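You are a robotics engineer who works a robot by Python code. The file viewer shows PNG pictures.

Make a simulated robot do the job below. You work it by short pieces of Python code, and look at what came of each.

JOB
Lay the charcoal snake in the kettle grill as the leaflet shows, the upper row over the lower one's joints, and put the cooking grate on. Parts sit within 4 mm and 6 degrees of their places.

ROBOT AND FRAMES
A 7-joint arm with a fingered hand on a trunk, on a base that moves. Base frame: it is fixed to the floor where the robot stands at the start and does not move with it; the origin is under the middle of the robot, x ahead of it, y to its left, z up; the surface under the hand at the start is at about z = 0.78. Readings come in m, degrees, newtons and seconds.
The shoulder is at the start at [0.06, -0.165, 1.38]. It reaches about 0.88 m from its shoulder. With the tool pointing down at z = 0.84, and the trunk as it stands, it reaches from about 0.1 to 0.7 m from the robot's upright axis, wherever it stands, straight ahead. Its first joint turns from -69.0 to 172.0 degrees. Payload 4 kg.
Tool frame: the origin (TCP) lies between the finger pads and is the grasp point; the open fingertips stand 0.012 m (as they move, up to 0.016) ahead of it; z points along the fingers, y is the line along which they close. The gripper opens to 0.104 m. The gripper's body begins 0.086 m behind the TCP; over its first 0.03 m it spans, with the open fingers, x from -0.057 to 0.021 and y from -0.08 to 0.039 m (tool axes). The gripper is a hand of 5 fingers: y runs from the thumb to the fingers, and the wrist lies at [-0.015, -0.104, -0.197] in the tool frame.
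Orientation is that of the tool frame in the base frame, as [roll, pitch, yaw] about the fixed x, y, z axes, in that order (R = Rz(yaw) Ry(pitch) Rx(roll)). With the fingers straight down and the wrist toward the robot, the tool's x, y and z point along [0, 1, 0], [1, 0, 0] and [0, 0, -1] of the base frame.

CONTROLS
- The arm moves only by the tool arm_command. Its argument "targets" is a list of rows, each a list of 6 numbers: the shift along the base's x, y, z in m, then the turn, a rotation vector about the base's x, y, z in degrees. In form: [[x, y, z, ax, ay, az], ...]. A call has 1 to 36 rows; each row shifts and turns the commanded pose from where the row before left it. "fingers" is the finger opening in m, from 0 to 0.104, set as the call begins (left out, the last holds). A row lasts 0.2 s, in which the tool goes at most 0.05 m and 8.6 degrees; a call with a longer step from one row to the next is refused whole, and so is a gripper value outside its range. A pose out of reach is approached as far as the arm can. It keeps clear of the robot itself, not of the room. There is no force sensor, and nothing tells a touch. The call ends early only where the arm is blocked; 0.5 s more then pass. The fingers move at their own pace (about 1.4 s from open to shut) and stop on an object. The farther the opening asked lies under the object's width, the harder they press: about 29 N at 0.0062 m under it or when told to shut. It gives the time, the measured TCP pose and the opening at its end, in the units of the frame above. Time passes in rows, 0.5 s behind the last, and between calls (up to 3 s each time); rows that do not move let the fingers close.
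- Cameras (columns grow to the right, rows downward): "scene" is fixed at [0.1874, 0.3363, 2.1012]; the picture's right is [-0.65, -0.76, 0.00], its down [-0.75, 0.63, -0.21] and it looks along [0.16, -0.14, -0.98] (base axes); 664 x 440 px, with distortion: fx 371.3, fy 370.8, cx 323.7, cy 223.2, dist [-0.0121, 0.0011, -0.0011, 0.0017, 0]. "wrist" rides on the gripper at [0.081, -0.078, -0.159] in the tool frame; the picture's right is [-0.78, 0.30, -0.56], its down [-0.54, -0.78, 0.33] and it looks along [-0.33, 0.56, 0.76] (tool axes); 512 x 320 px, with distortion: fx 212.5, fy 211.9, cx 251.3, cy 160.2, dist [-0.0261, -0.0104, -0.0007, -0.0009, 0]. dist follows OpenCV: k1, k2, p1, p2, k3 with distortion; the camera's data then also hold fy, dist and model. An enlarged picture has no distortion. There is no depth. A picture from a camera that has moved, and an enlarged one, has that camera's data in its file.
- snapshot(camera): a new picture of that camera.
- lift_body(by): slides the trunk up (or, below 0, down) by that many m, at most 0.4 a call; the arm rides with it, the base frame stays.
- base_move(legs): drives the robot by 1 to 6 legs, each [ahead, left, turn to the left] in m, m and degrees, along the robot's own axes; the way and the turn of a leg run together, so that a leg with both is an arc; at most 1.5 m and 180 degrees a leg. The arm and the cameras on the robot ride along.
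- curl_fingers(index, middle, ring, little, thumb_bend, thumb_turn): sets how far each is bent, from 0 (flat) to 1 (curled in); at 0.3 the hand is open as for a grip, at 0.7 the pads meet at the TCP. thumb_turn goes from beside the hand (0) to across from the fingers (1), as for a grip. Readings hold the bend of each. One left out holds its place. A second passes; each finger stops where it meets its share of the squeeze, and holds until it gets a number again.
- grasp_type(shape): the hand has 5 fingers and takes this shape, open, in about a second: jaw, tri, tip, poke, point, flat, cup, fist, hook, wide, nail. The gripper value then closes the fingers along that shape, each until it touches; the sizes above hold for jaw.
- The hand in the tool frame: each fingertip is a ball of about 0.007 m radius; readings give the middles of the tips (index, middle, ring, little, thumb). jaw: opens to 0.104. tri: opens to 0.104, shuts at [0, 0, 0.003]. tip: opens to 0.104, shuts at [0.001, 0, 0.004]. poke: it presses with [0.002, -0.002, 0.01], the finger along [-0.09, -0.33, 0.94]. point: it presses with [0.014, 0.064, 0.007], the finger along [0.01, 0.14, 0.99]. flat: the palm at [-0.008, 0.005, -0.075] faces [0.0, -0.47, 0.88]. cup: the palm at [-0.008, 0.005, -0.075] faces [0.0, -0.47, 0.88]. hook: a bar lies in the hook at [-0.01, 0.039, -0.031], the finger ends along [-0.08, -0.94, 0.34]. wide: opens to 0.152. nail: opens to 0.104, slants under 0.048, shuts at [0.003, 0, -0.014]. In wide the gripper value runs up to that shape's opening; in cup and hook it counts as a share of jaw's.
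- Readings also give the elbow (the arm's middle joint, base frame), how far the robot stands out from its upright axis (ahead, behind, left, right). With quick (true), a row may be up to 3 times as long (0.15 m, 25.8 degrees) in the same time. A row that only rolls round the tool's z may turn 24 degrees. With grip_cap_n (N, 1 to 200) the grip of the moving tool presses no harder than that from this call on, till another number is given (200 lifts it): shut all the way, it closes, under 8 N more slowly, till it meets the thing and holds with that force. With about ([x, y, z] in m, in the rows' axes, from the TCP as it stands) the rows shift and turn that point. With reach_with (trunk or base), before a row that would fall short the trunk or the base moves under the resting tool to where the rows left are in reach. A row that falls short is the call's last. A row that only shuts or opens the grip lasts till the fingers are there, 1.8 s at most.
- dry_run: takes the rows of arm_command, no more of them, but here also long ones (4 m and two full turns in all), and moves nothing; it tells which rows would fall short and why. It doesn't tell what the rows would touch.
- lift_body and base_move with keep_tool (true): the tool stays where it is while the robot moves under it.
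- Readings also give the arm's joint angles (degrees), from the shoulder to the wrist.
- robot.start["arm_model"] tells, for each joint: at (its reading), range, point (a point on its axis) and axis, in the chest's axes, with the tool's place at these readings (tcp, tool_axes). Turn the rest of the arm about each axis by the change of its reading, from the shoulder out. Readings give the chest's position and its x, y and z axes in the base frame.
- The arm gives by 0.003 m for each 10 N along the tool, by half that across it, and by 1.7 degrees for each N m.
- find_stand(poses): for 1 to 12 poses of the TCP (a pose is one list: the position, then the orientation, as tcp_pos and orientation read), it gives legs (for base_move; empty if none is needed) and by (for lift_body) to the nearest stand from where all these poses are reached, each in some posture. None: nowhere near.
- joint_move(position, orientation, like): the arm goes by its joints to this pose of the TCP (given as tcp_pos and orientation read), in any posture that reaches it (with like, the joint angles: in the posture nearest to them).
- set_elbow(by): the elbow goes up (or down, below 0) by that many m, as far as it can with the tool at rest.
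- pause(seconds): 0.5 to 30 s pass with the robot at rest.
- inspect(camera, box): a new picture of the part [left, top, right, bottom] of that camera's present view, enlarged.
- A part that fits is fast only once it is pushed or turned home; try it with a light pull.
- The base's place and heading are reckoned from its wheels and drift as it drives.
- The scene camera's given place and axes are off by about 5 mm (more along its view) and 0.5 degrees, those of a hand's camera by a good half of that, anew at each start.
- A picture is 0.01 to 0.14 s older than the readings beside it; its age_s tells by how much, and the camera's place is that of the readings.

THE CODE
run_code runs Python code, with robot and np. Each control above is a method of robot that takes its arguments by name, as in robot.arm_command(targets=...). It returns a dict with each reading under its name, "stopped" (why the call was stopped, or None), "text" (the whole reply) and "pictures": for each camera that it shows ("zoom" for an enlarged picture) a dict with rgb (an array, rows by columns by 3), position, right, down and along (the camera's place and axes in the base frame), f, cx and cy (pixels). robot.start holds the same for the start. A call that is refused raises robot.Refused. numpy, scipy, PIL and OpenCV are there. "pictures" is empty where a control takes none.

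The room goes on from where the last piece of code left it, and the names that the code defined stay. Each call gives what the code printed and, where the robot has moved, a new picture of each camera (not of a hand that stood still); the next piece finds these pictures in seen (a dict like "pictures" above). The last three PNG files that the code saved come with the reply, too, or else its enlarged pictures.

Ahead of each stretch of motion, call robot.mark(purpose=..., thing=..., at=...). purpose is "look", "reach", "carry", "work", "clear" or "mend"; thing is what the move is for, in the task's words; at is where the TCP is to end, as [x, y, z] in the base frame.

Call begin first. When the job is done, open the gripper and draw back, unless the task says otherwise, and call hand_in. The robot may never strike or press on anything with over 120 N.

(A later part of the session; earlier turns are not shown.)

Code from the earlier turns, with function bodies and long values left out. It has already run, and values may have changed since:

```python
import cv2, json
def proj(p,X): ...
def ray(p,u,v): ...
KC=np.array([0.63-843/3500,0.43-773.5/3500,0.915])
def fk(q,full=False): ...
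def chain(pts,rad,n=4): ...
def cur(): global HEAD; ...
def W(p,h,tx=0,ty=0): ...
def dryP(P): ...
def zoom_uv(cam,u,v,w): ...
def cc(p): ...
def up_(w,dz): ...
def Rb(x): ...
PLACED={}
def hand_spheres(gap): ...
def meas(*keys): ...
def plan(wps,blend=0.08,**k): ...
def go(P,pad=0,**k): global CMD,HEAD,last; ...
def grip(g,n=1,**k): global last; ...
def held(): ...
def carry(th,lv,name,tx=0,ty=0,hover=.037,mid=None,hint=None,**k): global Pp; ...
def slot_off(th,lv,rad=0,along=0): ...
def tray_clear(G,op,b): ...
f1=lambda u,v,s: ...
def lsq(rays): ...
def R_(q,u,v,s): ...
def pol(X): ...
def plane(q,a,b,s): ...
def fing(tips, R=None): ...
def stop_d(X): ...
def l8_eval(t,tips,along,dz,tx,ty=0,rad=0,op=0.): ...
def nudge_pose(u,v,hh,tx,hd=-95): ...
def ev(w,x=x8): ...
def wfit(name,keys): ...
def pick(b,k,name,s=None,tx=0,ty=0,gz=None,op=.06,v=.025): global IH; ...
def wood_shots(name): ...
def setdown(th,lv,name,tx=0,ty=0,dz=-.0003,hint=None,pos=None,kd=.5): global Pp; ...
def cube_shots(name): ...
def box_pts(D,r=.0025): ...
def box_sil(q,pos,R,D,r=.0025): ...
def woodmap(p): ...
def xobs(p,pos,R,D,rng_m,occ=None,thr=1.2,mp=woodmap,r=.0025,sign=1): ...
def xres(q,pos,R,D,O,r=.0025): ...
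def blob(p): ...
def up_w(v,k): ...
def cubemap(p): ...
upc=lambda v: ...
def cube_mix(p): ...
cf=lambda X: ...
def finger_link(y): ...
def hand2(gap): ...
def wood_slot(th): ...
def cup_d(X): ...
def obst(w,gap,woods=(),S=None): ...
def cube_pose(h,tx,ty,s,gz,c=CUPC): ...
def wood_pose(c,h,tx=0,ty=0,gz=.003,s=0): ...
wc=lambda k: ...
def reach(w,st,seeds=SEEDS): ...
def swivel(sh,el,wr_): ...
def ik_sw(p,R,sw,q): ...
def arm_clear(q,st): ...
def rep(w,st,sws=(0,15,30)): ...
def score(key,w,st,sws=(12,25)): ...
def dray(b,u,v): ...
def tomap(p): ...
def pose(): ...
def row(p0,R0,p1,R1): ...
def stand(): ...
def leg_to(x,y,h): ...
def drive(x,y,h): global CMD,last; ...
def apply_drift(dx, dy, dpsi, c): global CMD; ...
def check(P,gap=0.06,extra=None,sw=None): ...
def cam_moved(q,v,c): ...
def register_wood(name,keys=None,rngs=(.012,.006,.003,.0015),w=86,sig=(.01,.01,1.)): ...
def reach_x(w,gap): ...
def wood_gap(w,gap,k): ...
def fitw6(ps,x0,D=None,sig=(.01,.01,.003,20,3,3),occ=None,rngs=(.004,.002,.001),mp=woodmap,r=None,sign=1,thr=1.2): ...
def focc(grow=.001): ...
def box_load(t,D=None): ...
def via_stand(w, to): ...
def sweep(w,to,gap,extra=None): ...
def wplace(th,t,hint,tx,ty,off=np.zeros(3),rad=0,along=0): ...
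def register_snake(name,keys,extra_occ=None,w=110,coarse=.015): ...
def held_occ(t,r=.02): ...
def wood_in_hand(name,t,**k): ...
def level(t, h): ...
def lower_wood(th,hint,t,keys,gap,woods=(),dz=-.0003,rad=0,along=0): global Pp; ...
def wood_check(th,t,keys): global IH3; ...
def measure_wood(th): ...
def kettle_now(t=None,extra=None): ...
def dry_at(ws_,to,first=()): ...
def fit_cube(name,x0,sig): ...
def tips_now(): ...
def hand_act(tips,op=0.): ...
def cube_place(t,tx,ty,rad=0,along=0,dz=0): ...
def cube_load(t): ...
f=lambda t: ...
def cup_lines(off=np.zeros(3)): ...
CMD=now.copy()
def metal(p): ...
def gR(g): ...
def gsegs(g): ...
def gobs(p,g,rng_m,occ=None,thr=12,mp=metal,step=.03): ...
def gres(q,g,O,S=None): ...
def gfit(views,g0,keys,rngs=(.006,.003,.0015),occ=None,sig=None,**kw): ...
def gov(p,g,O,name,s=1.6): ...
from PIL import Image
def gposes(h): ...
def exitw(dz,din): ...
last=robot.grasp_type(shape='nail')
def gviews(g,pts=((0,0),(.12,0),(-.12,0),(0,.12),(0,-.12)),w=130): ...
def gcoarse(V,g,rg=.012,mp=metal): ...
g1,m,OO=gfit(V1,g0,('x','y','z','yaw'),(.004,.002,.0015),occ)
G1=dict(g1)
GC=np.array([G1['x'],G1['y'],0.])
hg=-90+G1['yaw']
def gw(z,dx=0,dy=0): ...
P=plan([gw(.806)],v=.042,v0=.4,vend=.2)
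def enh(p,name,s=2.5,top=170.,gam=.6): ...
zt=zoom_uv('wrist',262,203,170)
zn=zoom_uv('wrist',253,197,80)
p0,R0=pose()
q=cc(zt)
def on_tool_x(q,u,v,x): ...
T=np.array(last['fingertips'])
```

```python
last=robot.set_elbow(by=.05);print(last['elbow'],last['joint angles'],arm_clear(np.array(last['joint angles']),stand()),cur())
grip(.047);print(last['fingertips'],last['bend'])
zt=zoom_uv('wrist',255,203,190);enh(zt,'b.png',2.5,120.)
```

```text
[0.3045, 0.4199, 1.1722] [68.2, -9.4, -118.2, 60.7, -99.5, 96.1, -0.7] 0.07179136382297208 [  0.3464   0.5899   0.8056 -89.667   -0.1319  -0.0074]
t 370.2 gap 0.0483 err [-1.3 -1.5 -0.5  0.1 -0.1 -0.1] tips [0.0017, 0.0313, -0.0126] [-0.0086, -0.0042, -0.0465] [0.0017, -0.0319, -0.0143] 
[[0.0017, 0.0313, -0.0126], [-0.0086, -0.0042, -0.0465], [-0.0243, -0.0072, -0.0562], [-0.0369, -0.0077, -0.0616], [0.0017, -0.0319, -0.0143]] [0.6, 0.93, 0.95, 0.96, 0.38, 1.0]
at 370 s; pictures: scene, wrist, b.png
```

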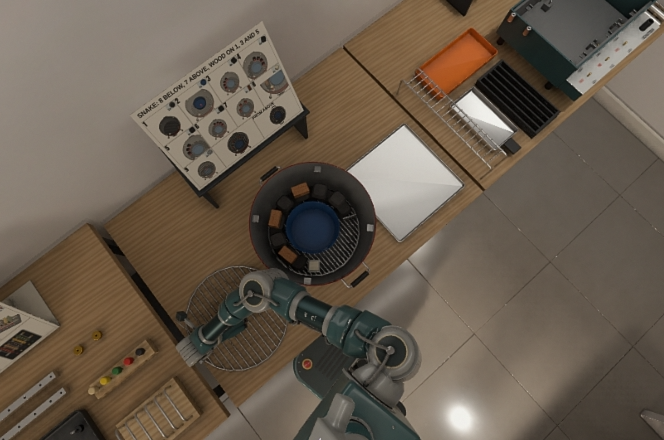

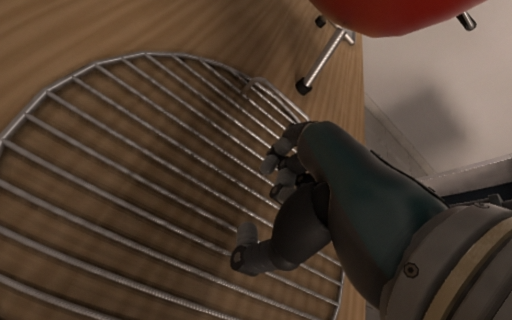

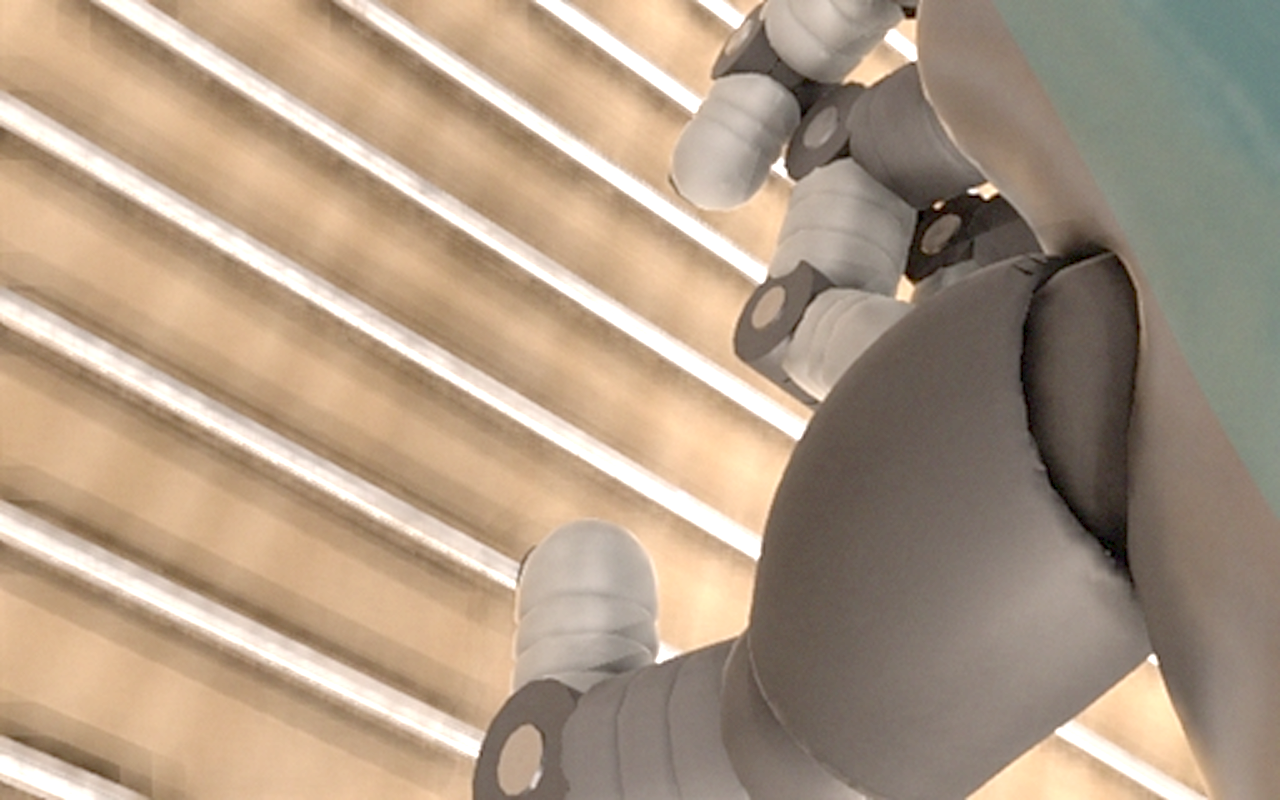

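```python
def gtiles():
    return [zoom_uv('wrist',u,v,130) for u,v in ((65,110),(170,85),(260,95),(65,195),(195,175),(75,275),(200,270),(315,275))]
def nocc():
    p0,R0=pose();T=np.array(last['fingertips']);i,t=T[0],T[4]
    F=chain([i,i+[0,.013,-.008],i+[0,.02,-.032],[.008,.028,-.078]],[.008,.009,.011,.013],4)+chain([t,t+[0,-.022,-.011],t+[0,-.012,-.05],[0,-.03,-.1]],[.008,.011,.014,.024],5)+chain([T[1],T[1]+[0,.012,.012],T[1]+[0,.035,.012]],[.009,.011,.012],4)
    S=np.r_[np.array(F),hand_spheres(.05)[28:-6]];S[:,:3]=S[:,:3]@R0.T+p0;S[:,3]+=.002;return S
def gtool(g):
    p0,R0=pose();c=R0.T@(np.array([g['x'],g['y'],g['z']+g['zb']])-p0);M=R0.T@gR(g)
    return f"bars' centre in tool mm {np.round(c*1e3,1)} yaw {np.degrees(np.arctan2(M[1,0],M[0,0])):.2f} normal {np.round(np.degrees(M[:2,2]),2)}"
V2=gtiles();occ=nocc()
for keys in (('x','y','z','yaw'),('x','y','z','yaw','ax','ay'),('x','y','z','yaw','ax','ay','zb','R')):
    g2,m,OO=gfit(V2,G1,keys,(.004,.002,.0012),occ,step=.02)
    print({k:round(float(g2[k]-(G1[k] if k in 'xy' else 0))*(1 if k in('yaw','ax','ay') else 1e3),2) for k in keys},m,[len(O) for O in OO],gtool(g2))
S_=gsegs(g2)
for kind in('ring','bar'): print(kind,np.percentile([o[3]*1e3 for O in OO for o in O if S_[o[0]][0]==kind],[25,50,75]))
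Image.fromarray(np.vstack([np.hstack([gov(V2[i],g2,OO[i],'r.png',1.2) for i in r]) for r in((0,1),(2,4))])).save('r.png')
p0,R0=pose();q=cc(zt)
for nm,(u,v) in dict(thumbIP=(520,758),indexDIP=(738,45)).items():
    for x in (.008,.010,.012): print(nm,x,np.round(on_tool_x(q,(u+.5)/2.5-.5,(v+.5)/2.5-.5,x)*1e3,1))
T=np.array(last['fingertips']);print(T[[0,4]],(proj(q,T[[0,4]]@R0.T+p0)+.5)*2.5-.5)
```

```text
{'x': -0.35, 'y': -0.94, 'z': 785.19, 'yaw': 0.22} 0.06 [9, 24, 19, 6, 17, 6, 10, 9] bars' centre in tool mm [ 3.9 -0.6 19.3] yaw 0.10 normal [-0.11  0.13]
{'x': -0.32, 'y': -0.96, 'z': 785.07, 'yaw': 0.22, 'ax': -0.06, 'ay': -0.02} 0.06 [9, 24, 19, 6, 17, 6, 10, 9] bars' centre in tool mm [ 4.  -0.6 19.4] yaw 0.10 normal [-0.13  0.07]
{'x': -1.17, 'y': -0.96, 'z': 785.59, 'yaw': 0.23, 'ax': 0.1, 'ay': -0.11, 'zb': 0.61, 'R': 173.25} 0.04 [9, 23, 20, 6, 17, 6, 10, 9] bars' centre in tool mm [ 3.1 -0.6 19.3] yaw 0.09 normal [-0.22  0.23]
ring [4.523  5.0021 5.3338]
bar [3.5097 3.648  3.8847]
thumbIP 0.008 [  8.  -52.3 -25.3]
thumbIP 0.01 [ 10.  -53.  -28.8]
thumbIP 0.012 [ 12.  -53.7 -32.4]
indexDIP 0.008 [  8.   44.8 -22.5]
indexDIP 0.01 [ 10.   41.5 -26.2]
indexDIP 0.012 [ 12.   38.3 -29.9]
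[[ 0.0017  0.0313 -0.0126]
 [ 0.0017 -0.0319 -0.0143]] [[704.1307 166.4857]
 [573.2504 596.0626]]
at 370 s; pictures: r.png
```

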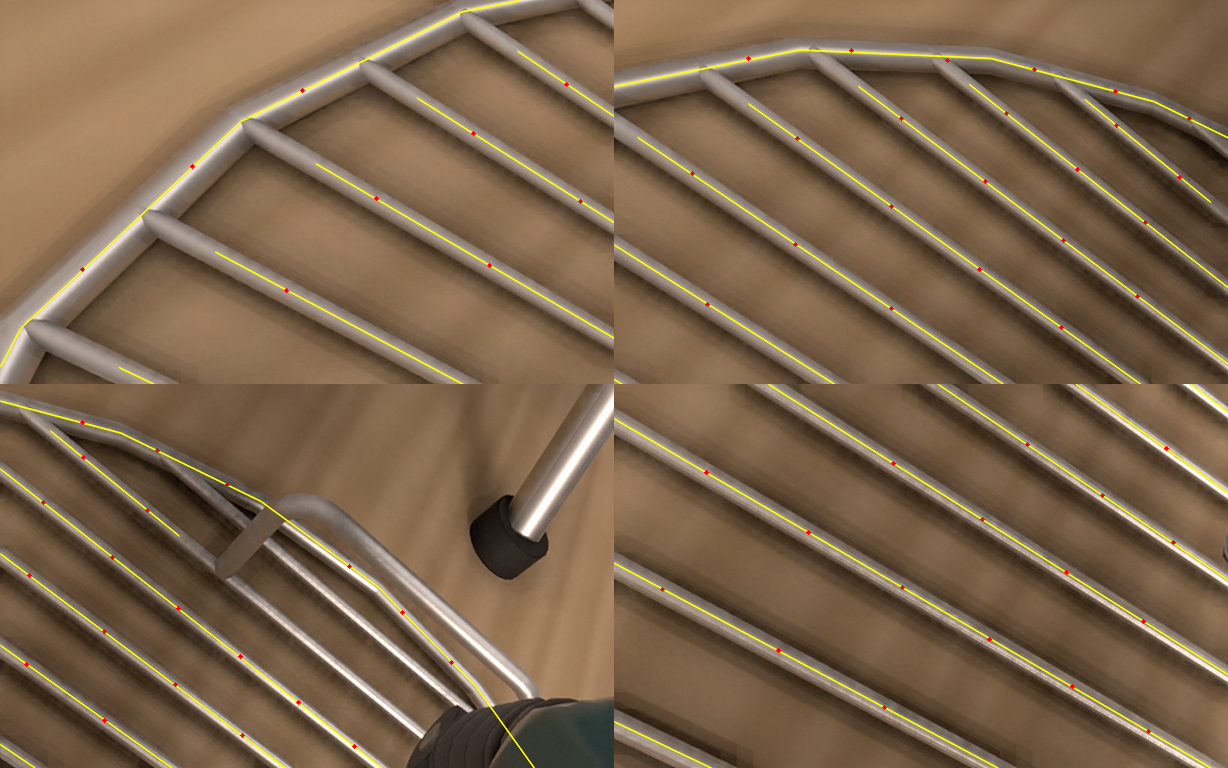

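```python
G2=dict(g2,z=.7845,zb=.001,R=.173,ax=0.,ay=0.,x=g2['x']+.0004)
wp=CMD+[.0012,.0003,-.0284,.1,0,0]
P=plan([wp],v=.012,v0=.4,vend=.2);print(len(P),dryP(P))
go(P);print(last['fingertips'],last['bend'],arm_clear(np.array(last['joint angles']),stand()))
def gnow(g0,keys=('x','y','z','yaw','ax','ay'),rngs=(.003,.002,.0012),name='r.png',**k):
    V=gtiles();g,m,OO=gfit(V,g0,keys,rngs,nocc(),step=.02,**k)
    print({k:round(float(g[k])*(1 if k in('yaw','ax','ay') else 1e3),2) for k in keys},m,[len(O) for O in OO],gtool(g))
    Image.fromarray(np.vstack([np.hstack([gov(V[i],g,OO[i],'r.png',1.2) for i in r]) for r in((0,1),(2,4))])).save(name);return g
g3=gnow(G2,('x','y','z','yaw'))
zt=zoom_uv('wrist',255,203,170);enh(zt,'b.png',2.5,100.)
```

```text
5 ok
t 371.3 pose [  0.3487   0.5915   0.7779 -89.7455  -0.1177  -0.1403] gap 0.048 q [  62  -10 -115   54 -106   97   -4] err [-0.1  0.   0.3 -0.  -0.1 -0.1] 4 rows 
[[0.0017, 0.0313, -0.0126], [-0.0086, -0.0042, -0.0465], [-0.0243, -0.0072, -0.0562], [-0.0369, -0.0077, -0.0616], [0.0017, -0.0319, -0.0143]] [0.6, 0.93, 0.95, 0.96, 0.38, 1.0] 0.05163823717586259
{'x': 351.1, 'y': 590.69, 'z': 785.87, 'yaw': 0.09} 0.06 [5, 17, 21, 5, 13, 4, 6, 6] bars' centre in tool mm [ 2.4  0.8 -8.9] yaw 0.17 normal [-0.14  0.12]
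at 371 s; pictures: scene, wrist, r.png, b.png
```

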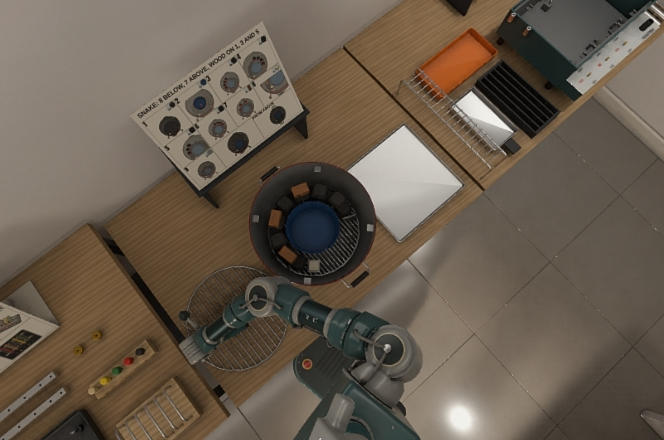

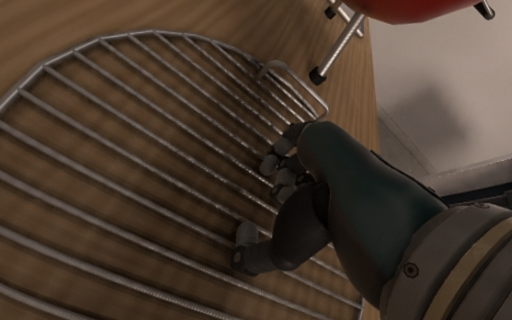

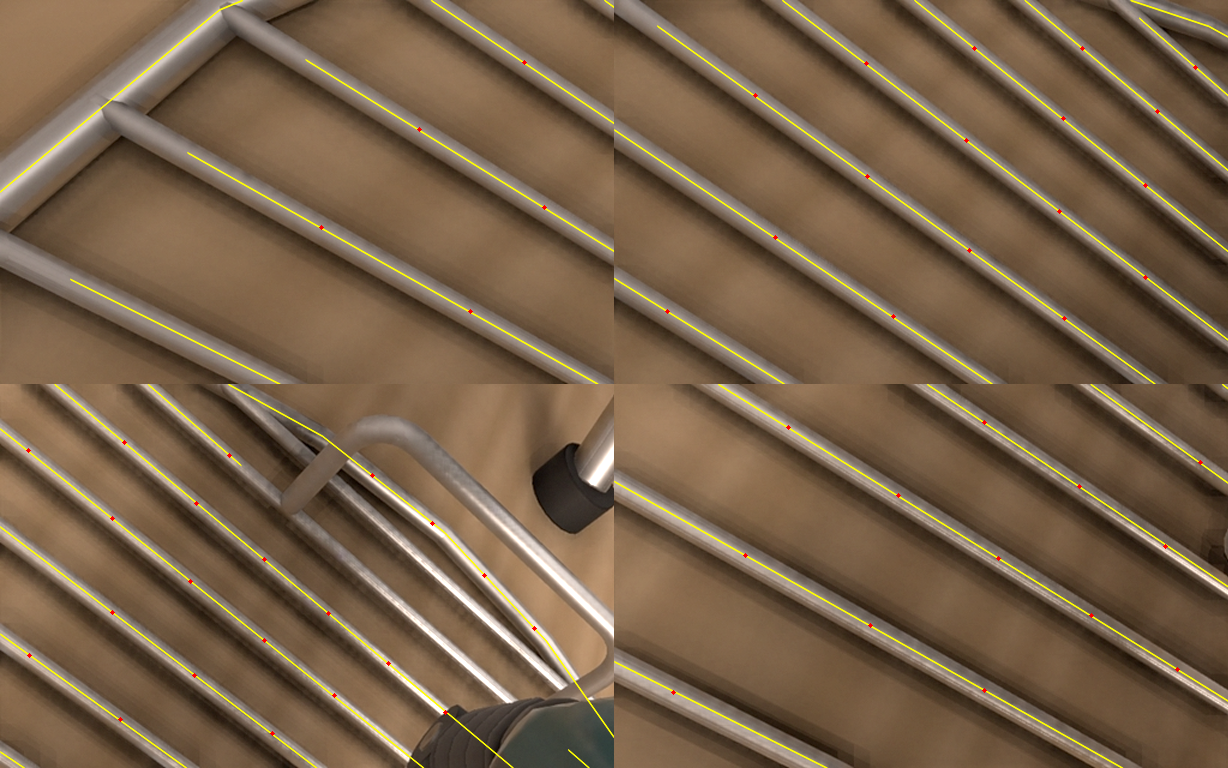

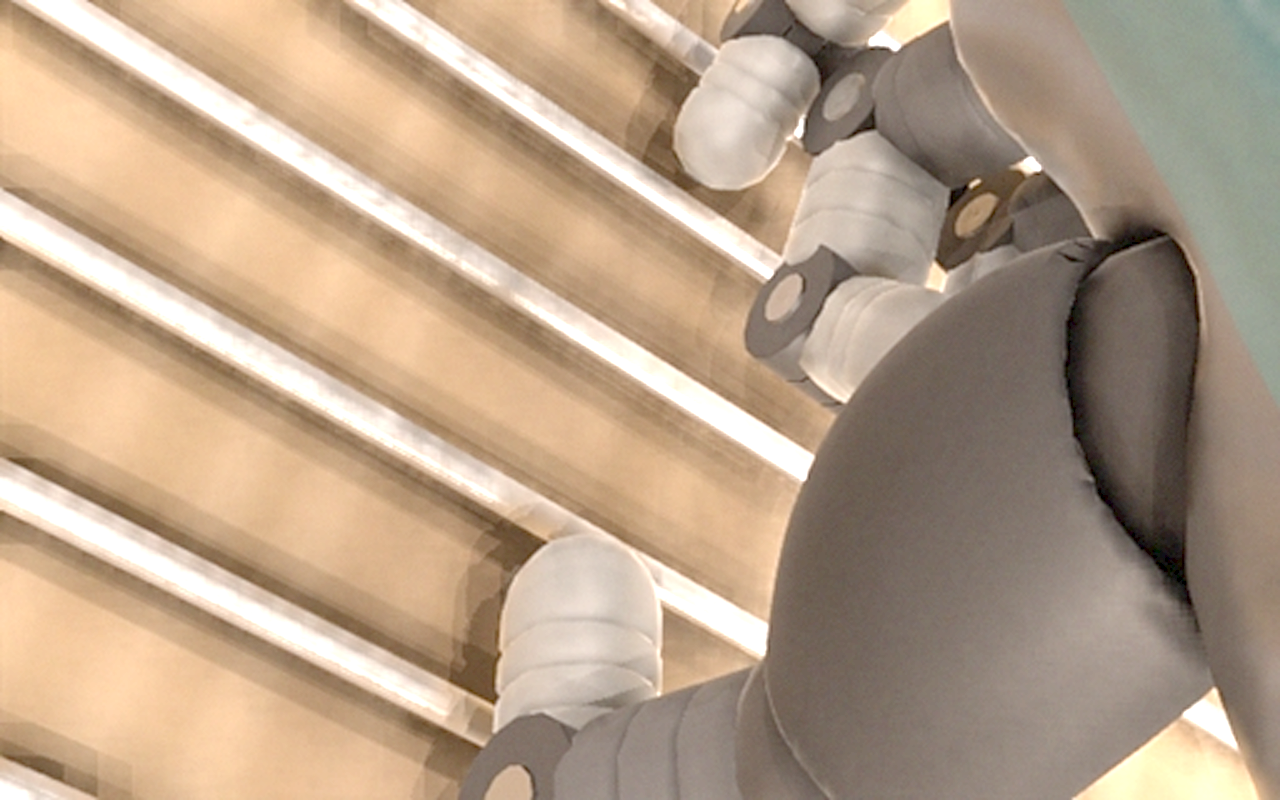

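```python
P=np.array([CMD,CMD+[.0003,-.0005,-.002,0,0,0]]);go(P);print(last['fingertips'],last['bend'])
g3=gnow(G2,('x','y','z','yaw'))
```

```text
t 371.8 pose [  0.3494   0.5904   0.7761 -89.7042  -0.1088  -0.1047] gap 0.048 q [  61  -10 -113   53 -108   97   -5] err [ 0.4 -0.6  0.4  0.  -0.1 -0.1] 1 rows 
[[0.0017, 0.0313, -0.0126], [-0.0086, -0.0042, -0.0465], [-0.0243, -0.0072, -0.0562], [-0.0369, -0.0077, -0.0616], [0.0017, -0.0319, -0.0143]] [0.6, 0.93, 0.95, 0.96, 0.38, 1.0]
{'x': 351.02, 'y': 590.8, 'z': 785.17, 'yaw': 0.2} 0.06 [7, 16, 22, 5, 10, 4, 6, 6] bars' centre in tool mm [  1.6  -0.4 -10.1] yaw 0.10 normal [-0.1   0.11]
at 372 s; pictures: scene, wrist, r.png
```

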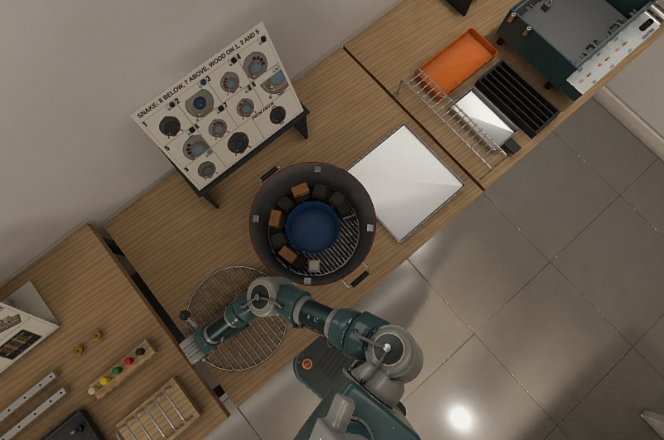

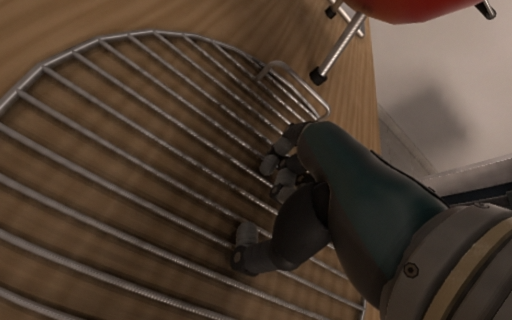

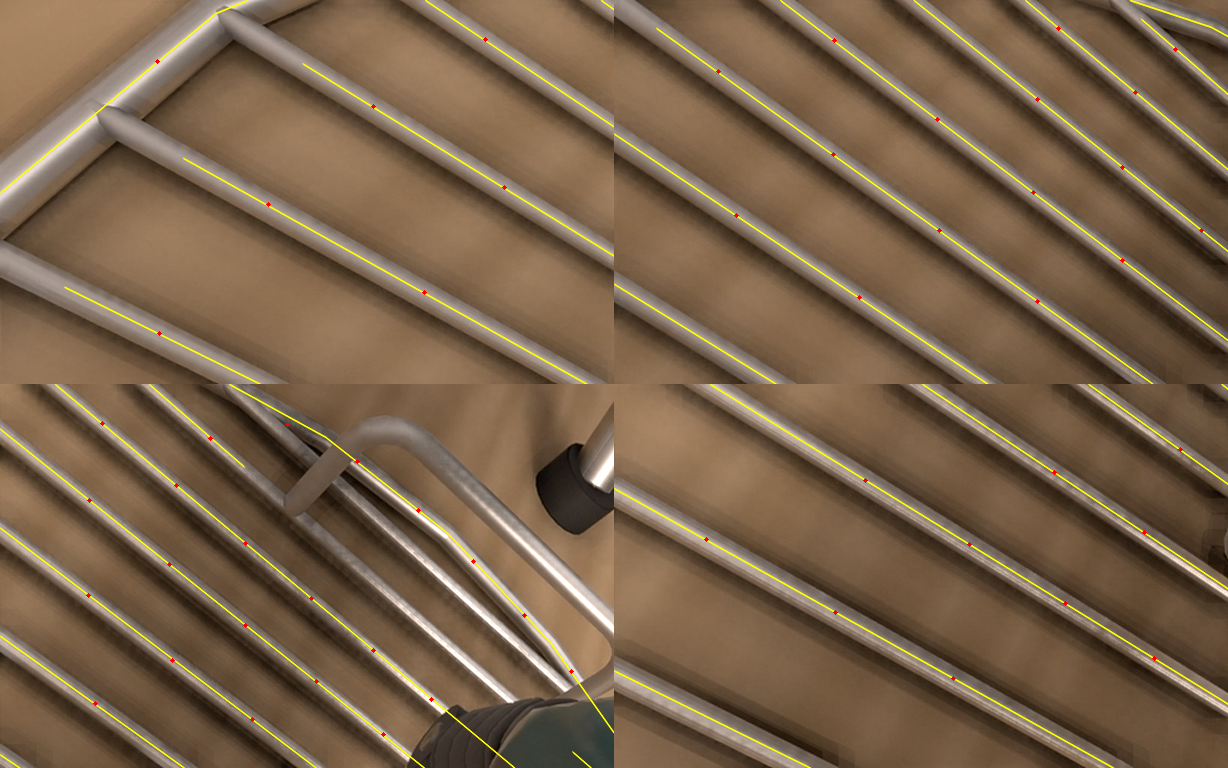

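```python
P=np.array([CMD,CMD+[0,0,-.002,0,0,0]]);go(P);print(last['fingertips'],last['bend'])
g3=gnow(G2,('x','y','z','yaw'))
zt=zoom_uv('wrist',255,203,170);enh(zt,'b.png',2.5,100.)
```

```text
t 372.2 pose [  0.3482   0.5915   0.7758 -89.7702   0.0304  -0.0326] gap 0.0482 q [  60  -10 -111   54 -110   98   -5] err [-1.   0.7  2.1 -0.   0.1  0. ] 1 rows 
[[0.0017, 0.0313, -0.0126], [-0.0086, -0.0042, -0.0465], [-0.0243, -0.0072, -0.0562], [-0.0369, -0.0077, -0.0616], [0.0017, -0.0319, -0.0143]] [0.6, 0.93, 0.95, 0.96, 0.39, 1.0]
{'x': 349.71, 'y': 591.12, 'z': 785.63, 'yaw': 0.07} 0.09 [7, 14, 21, 4, 11, 4, 6, 6] bars' centre in tool mm [  1.5   0.4 -10.8] yaw 0.16 normal [-0.03 -0.03]
at 372 s; pictures: scene, wrist, r.png, b.png
```

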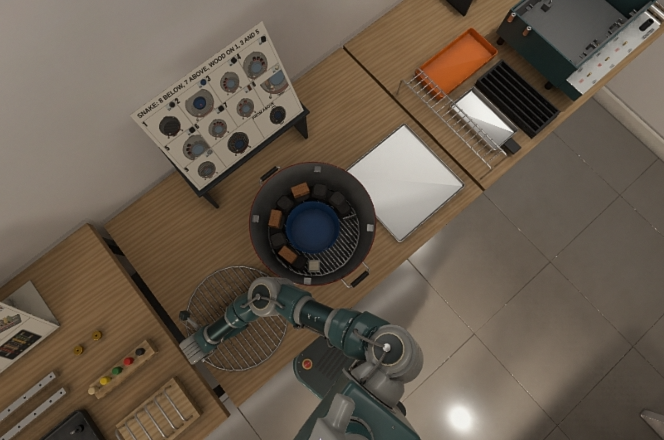

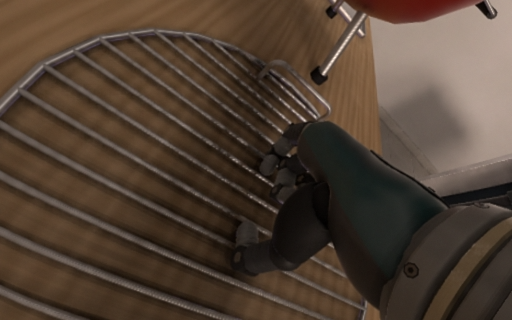

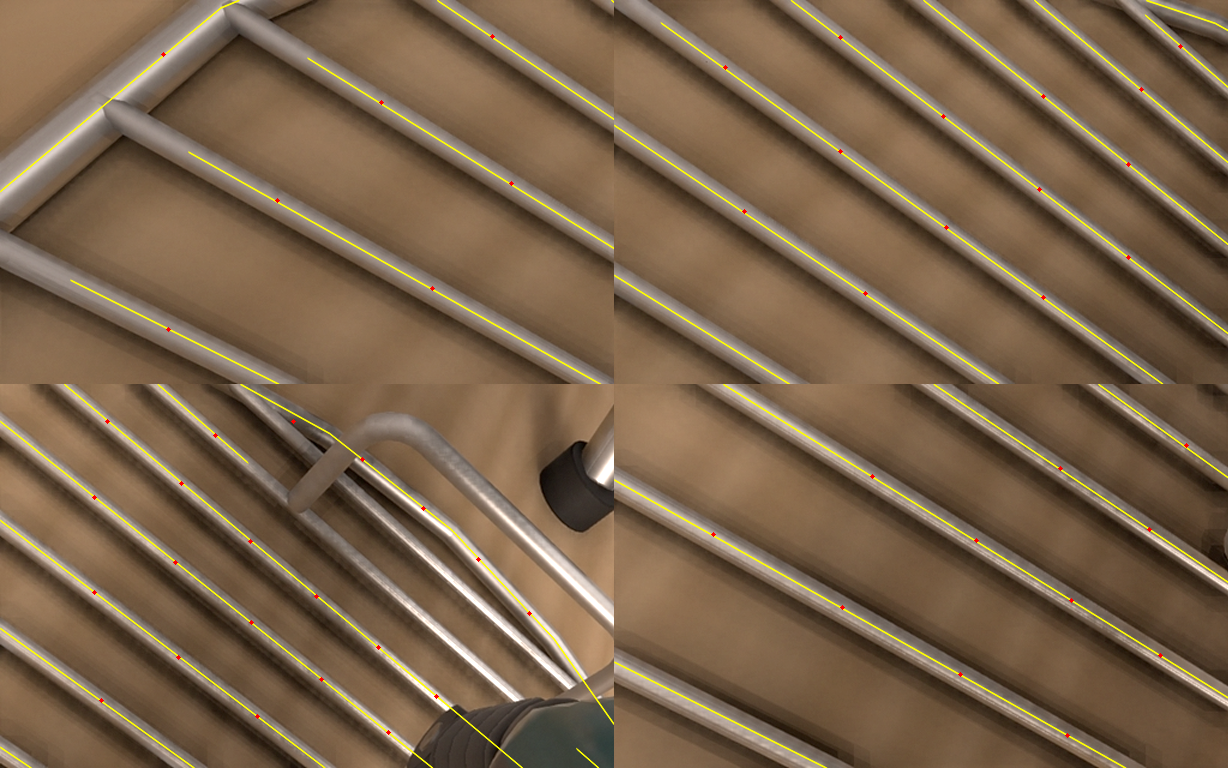

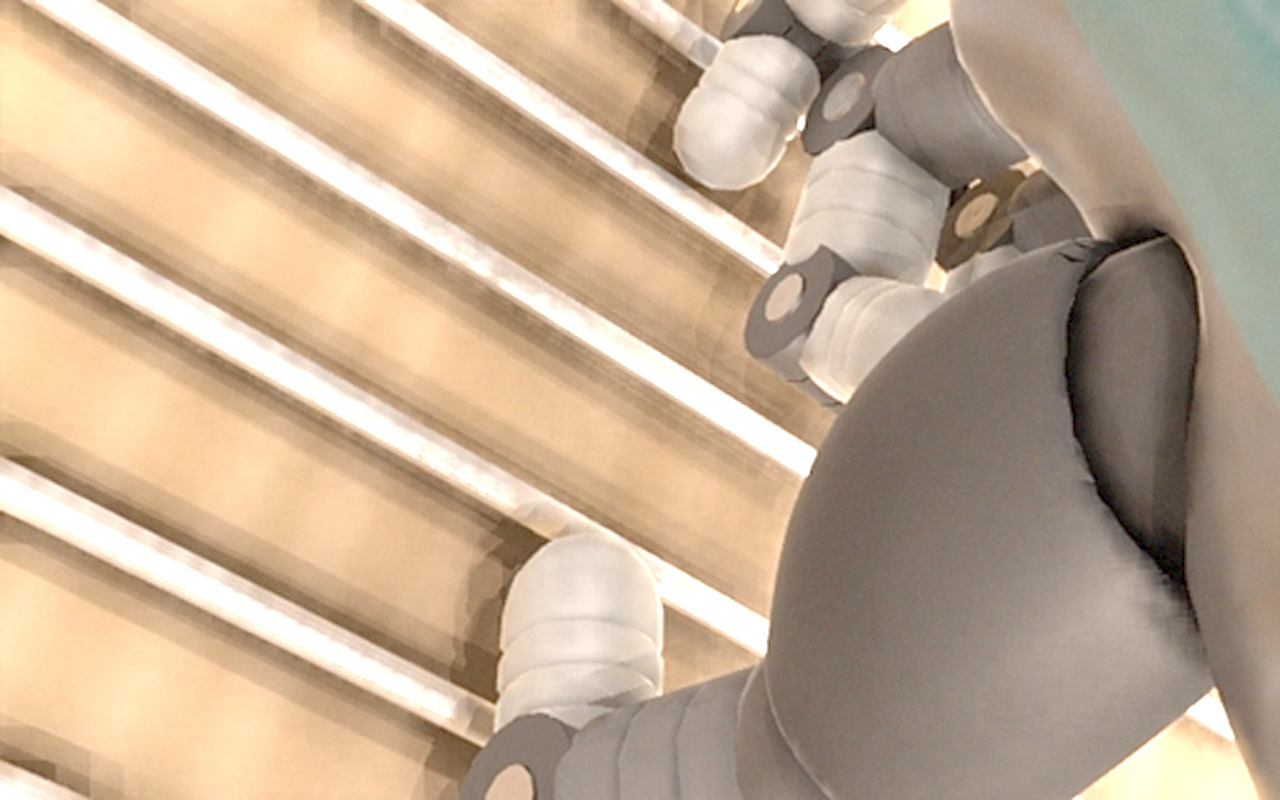

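```python
grip(0.,1,grip_cap_n=16);print(last['fingertips'],last['bend'])
g3=gnow(G2,('x','y','z','yaw'))
zt=zoom_uv('wrist',255,203,170);enh(zt,'b.png',2.5,100.)
```

```text
t 373.3 gap 0.042 err [-0.6  0.9  1.2  0.   0.2  0.1] tips [0.0013, 0.0278, -0.0142] [-0.0088, -0.0042, -0.0508] [0.0016, -0.0288, -0.015] 
[[0.0013, 0.0278, -0.0142], [-0.0088, -0.0042, -0.0508], [-0.0254, -0.0076, -0.0594], [-0.0359, -0.0077, -0.0655], [0.0016, -0.0288, -0.015]] [0.64, 0.95, 0.97, 0.98, 0.42, 1.0]
{'x': 350.02, 'y': 591.32, 'z': 786.09, 'yaw': 0.16} 0.07 [5, 14, 20, 4, 11, 4, 5, 7] bars' centre in tool mm [  1.7   0.5 -11.7] yaw 0.13 normal [ 0.02 -0.14]
at 373 s; pictures: scene, wrist, r.png, b.png
```

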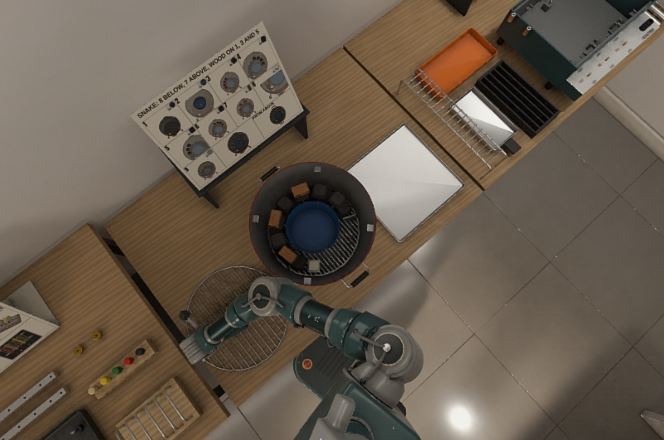

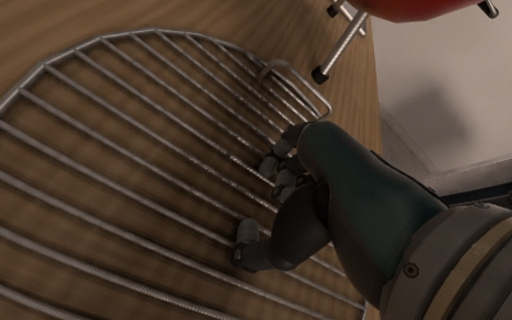

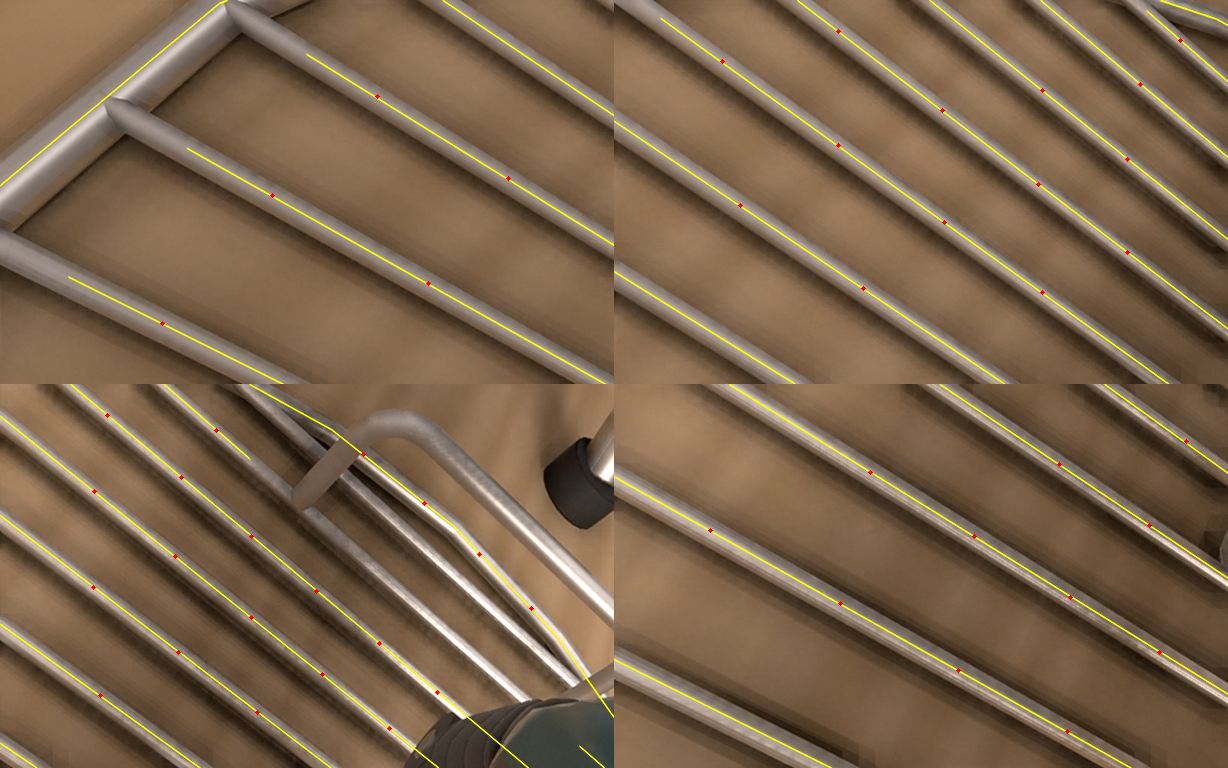

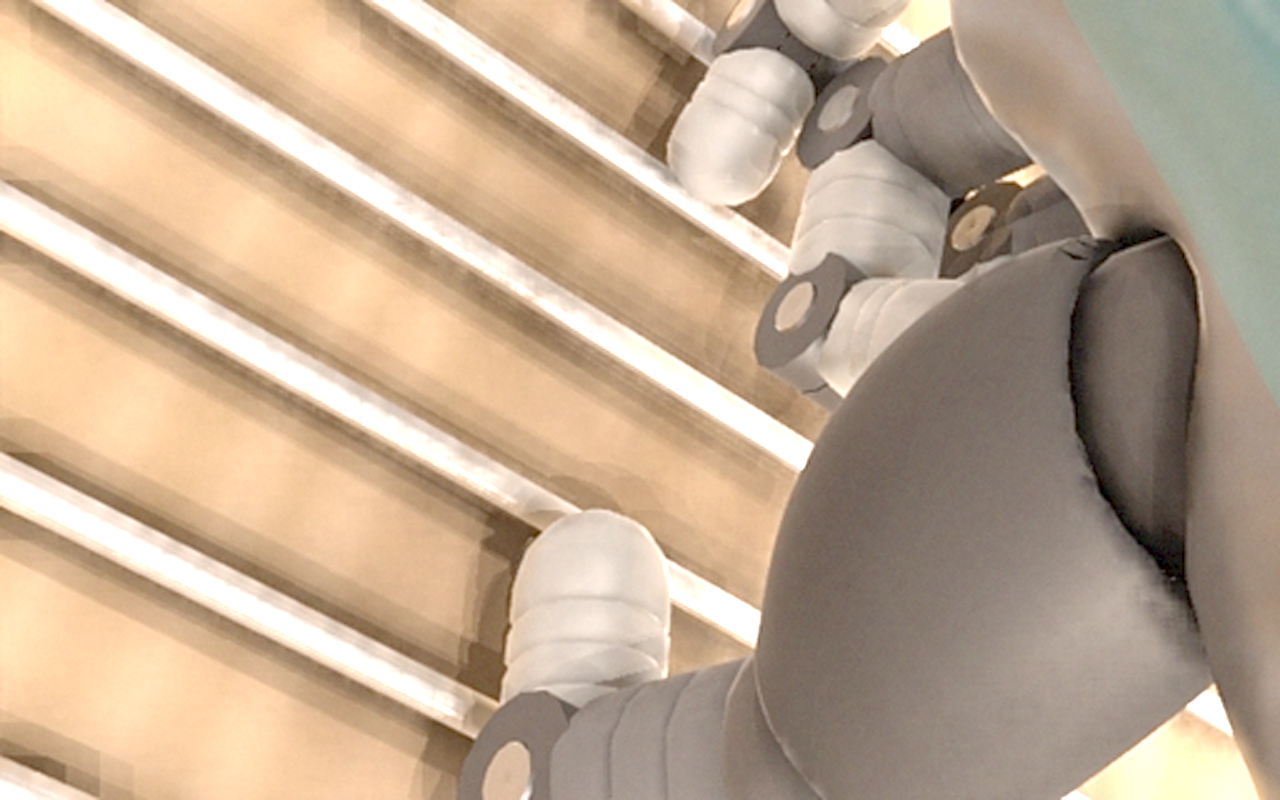

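```python
robot.mark(purpose='carry',thing='cooking grate',at=[float(KC[0]-.002),float(KC[1]),1.013])
wg=CMD.copy()
P=np.array([CMD,up_(CMD,.005),up_(CMD,.013)]);go(P);print(last['fingertips'],last['bend'])
g4=gnow(dict(g3,z=g3['z']+.009),rngs=(.006,.003,.002,.0012))
zt=zoom_uv('wrist',255,203,170);enh(zt,'b.png',2.5,100.)
```

```text
t 374.2 pose [  0.3491   0.5902   0.786  -89.6281  -0.0827  -0.1094] gap 0.0406 q [  59   -8 -107   56 -114  101   -5] err [ 0.2 -0.7 -1.2  0.1 -0.1 -0.1] 2 rows 
[[0.0004, 0.0286, -0.013], [-0.0095, -0.0038, -0.0555], [-0.025, -0.0062, -0.0625], [-0.037, -0.0067, -0.0685], [0.001, -0.029, -0.0139]] [0.64, 0.98, 1.0, 1.0, 0.42, 1.0]
{'x': 350.43, 'y': 589.87, 'z': 795.27, 'yaw': -0.53, 'ax': -0.5, 'ay': 2.4} 0.05 [8, 16, 21, 5, 11, 5, 6, 7] bars' centre in tool mm [  1.3   0.4 -10.3] yaw 0.91 normal [ 2.3  -0.41]
at 374 s; pictures: scene, wrist, r.png, b.png
```

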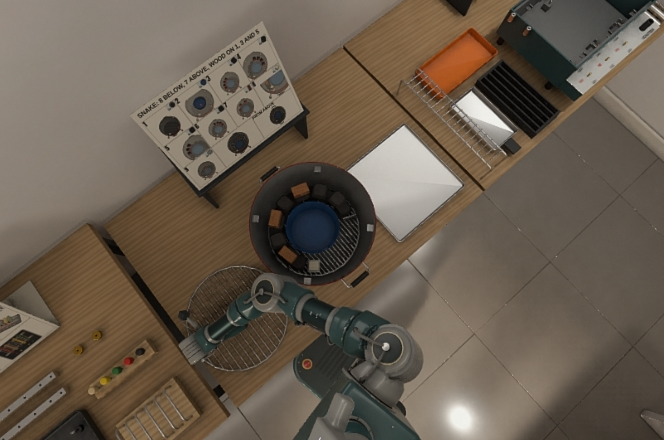

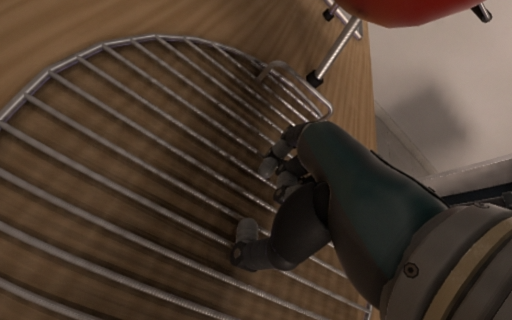

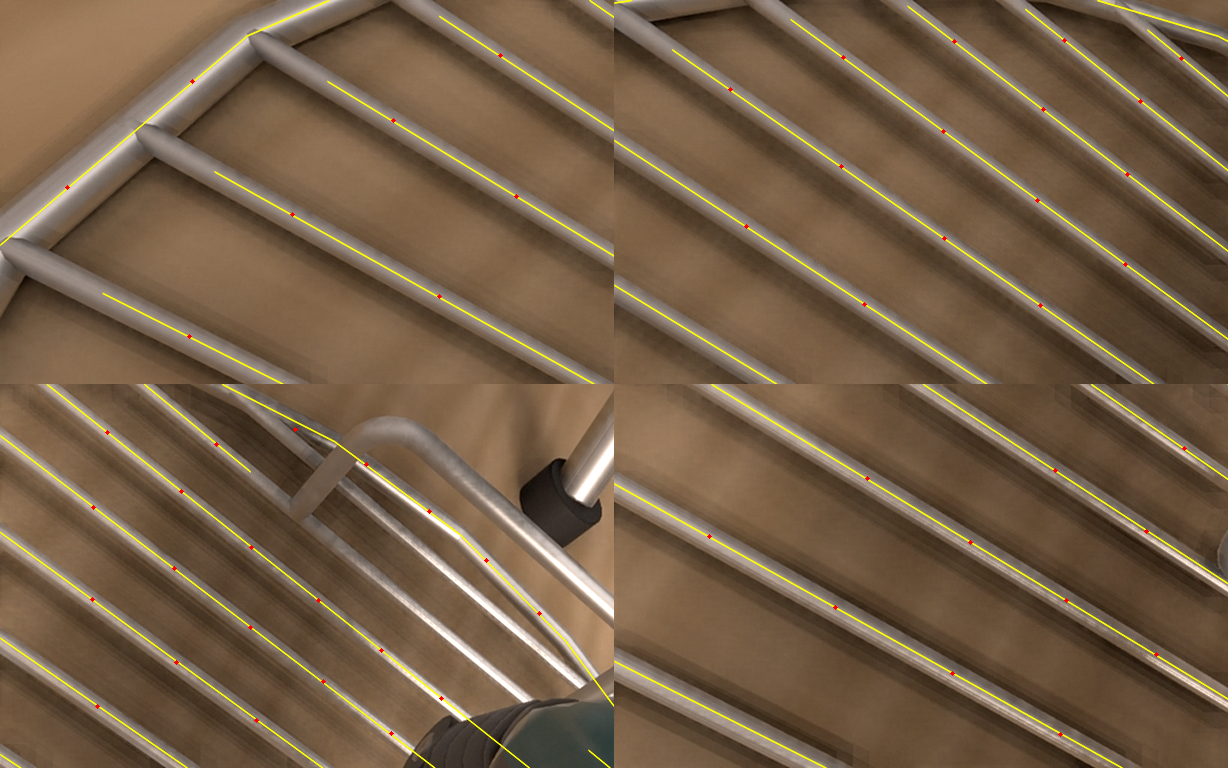

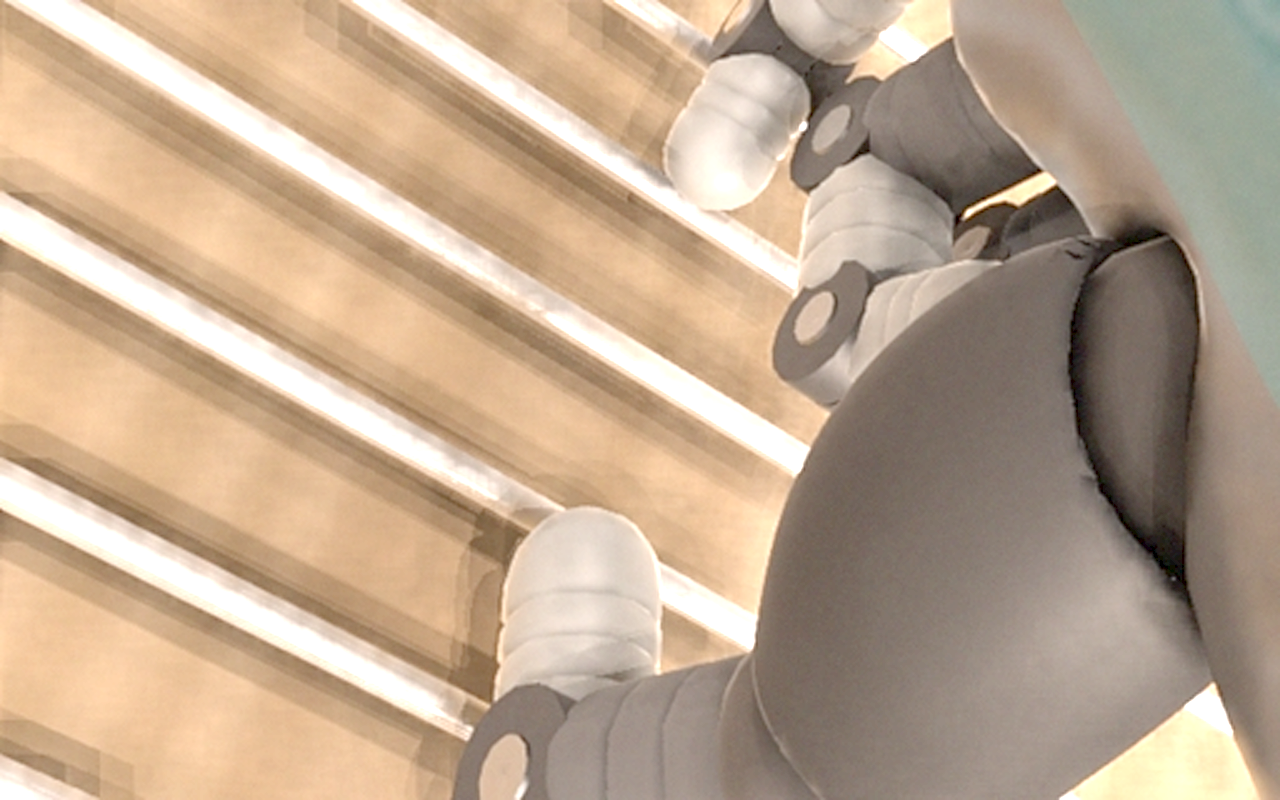

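```python
last=robot.pause(seconds=2);print(last['clock'],last['finger_gap'],last['fingertips'],last['bend'],cur())
g5=gnow(g4,rngs=(.005,.003,.002,.0012))
```

```text
376.2 0.0405 [[0.0004, 0.0286, -0.013], [-0.0089, -0.0016, -0.0576], [-0.0262, -0.0043, -0.0655], [-0.0376, -0.0052, -0.0687], [0.0017, -0.0285, -0.014]] [0.63, 1.0, 1.0, 1.0, 0.43, 1.0] [  0.3486   0.5902   0.7873 -89.6162  -0.1068  -0.0666]
{'x': 350.04, 'y': 589.22, 'z': 796.18, 'yaw': -0.96, 'ax': 0.11, 'ay': 3.12} 0.07 [8, 17, 20, 4, 11, 5, 6, 7] bars' centre in tool mm [ 1.4  1.  -9.9] yaw 1.33 normal [3.05 0.24]
at 376 s; pictures: scene, wrist, r.png
```

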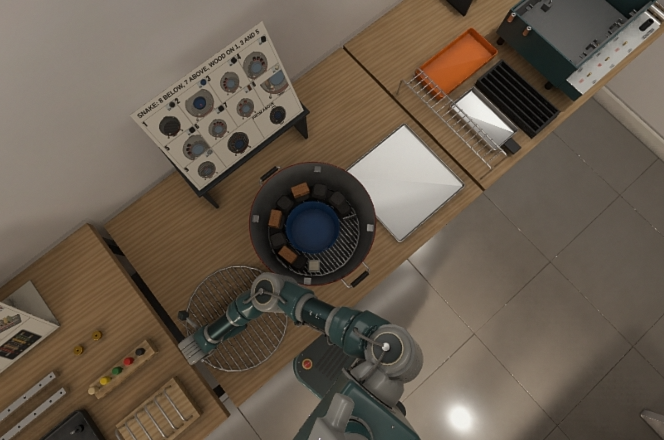

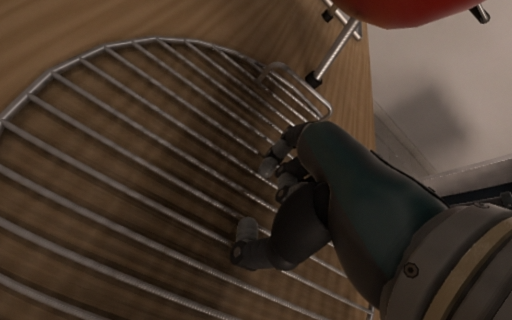

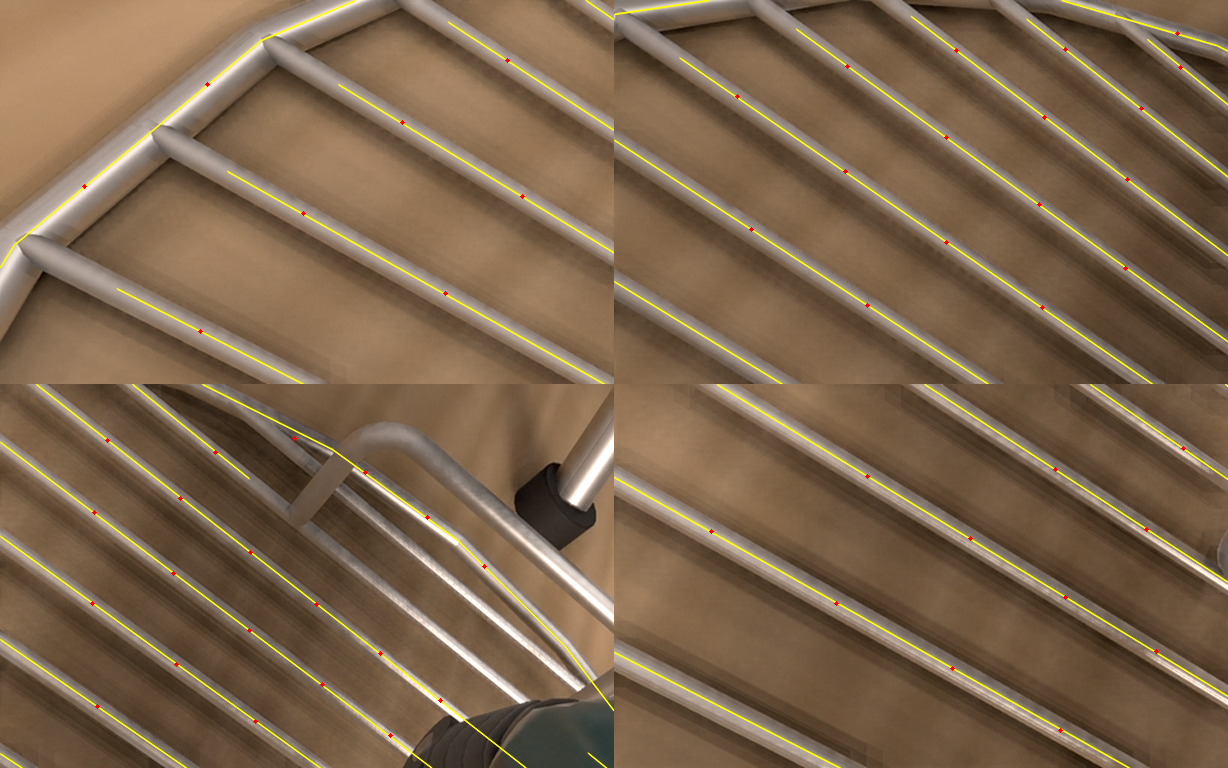

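```python
P=np.array([CMD,up_(CMD,.007),up_(CMD,.015)]);go(P);print(last['fingertips'],last['bend'])
g6=gnow(dict(g5,z=g5['z']+.015,ay=g5['ay']+1),rngs=(.008,.005,.003,.002,.0012))
print('far edge above table mm',(g6['z']-.7855)*1e3-173*np.sin(np.radians(g6['ay'])))
```

```text
t 377.0 pose [  0.348    0.5897   0.8017 -89.7388  -0.0835  -0.197 ] gap 0.0405 q [  58   -6 -102   60 -118  106   -5] err [-1.  -1.1 -0.2 -0.  -0.  -0.1] 2 rows 
[[0.0004, 0.0286, -0.013], [-0.0089, -0.0016, -0.0576], [-0.0262, -0.0043, -0.0655], [-0.0376, -0.0052, -0.0687], [0.0017, -0.0285, -0.014]] [0.63, 1.0, 1.0, 1.0, 0.43, 1.0]
{'x': 349.62, 'y': 588.61, 'z': 810.37, 'yaw': -1.15, 'ax': 0.65, 'ay': 7.74} 0.08 [8, 23, 23, 6, 13, 5, 6, 6] bars' centre in tool mm [ 1.6  1.1 -9.6] yaw 1.36 normal [7.52 0.76]
far edge above table mm 1.56961137289586
at 377 s; pictures: scene, wrist, r.png
```

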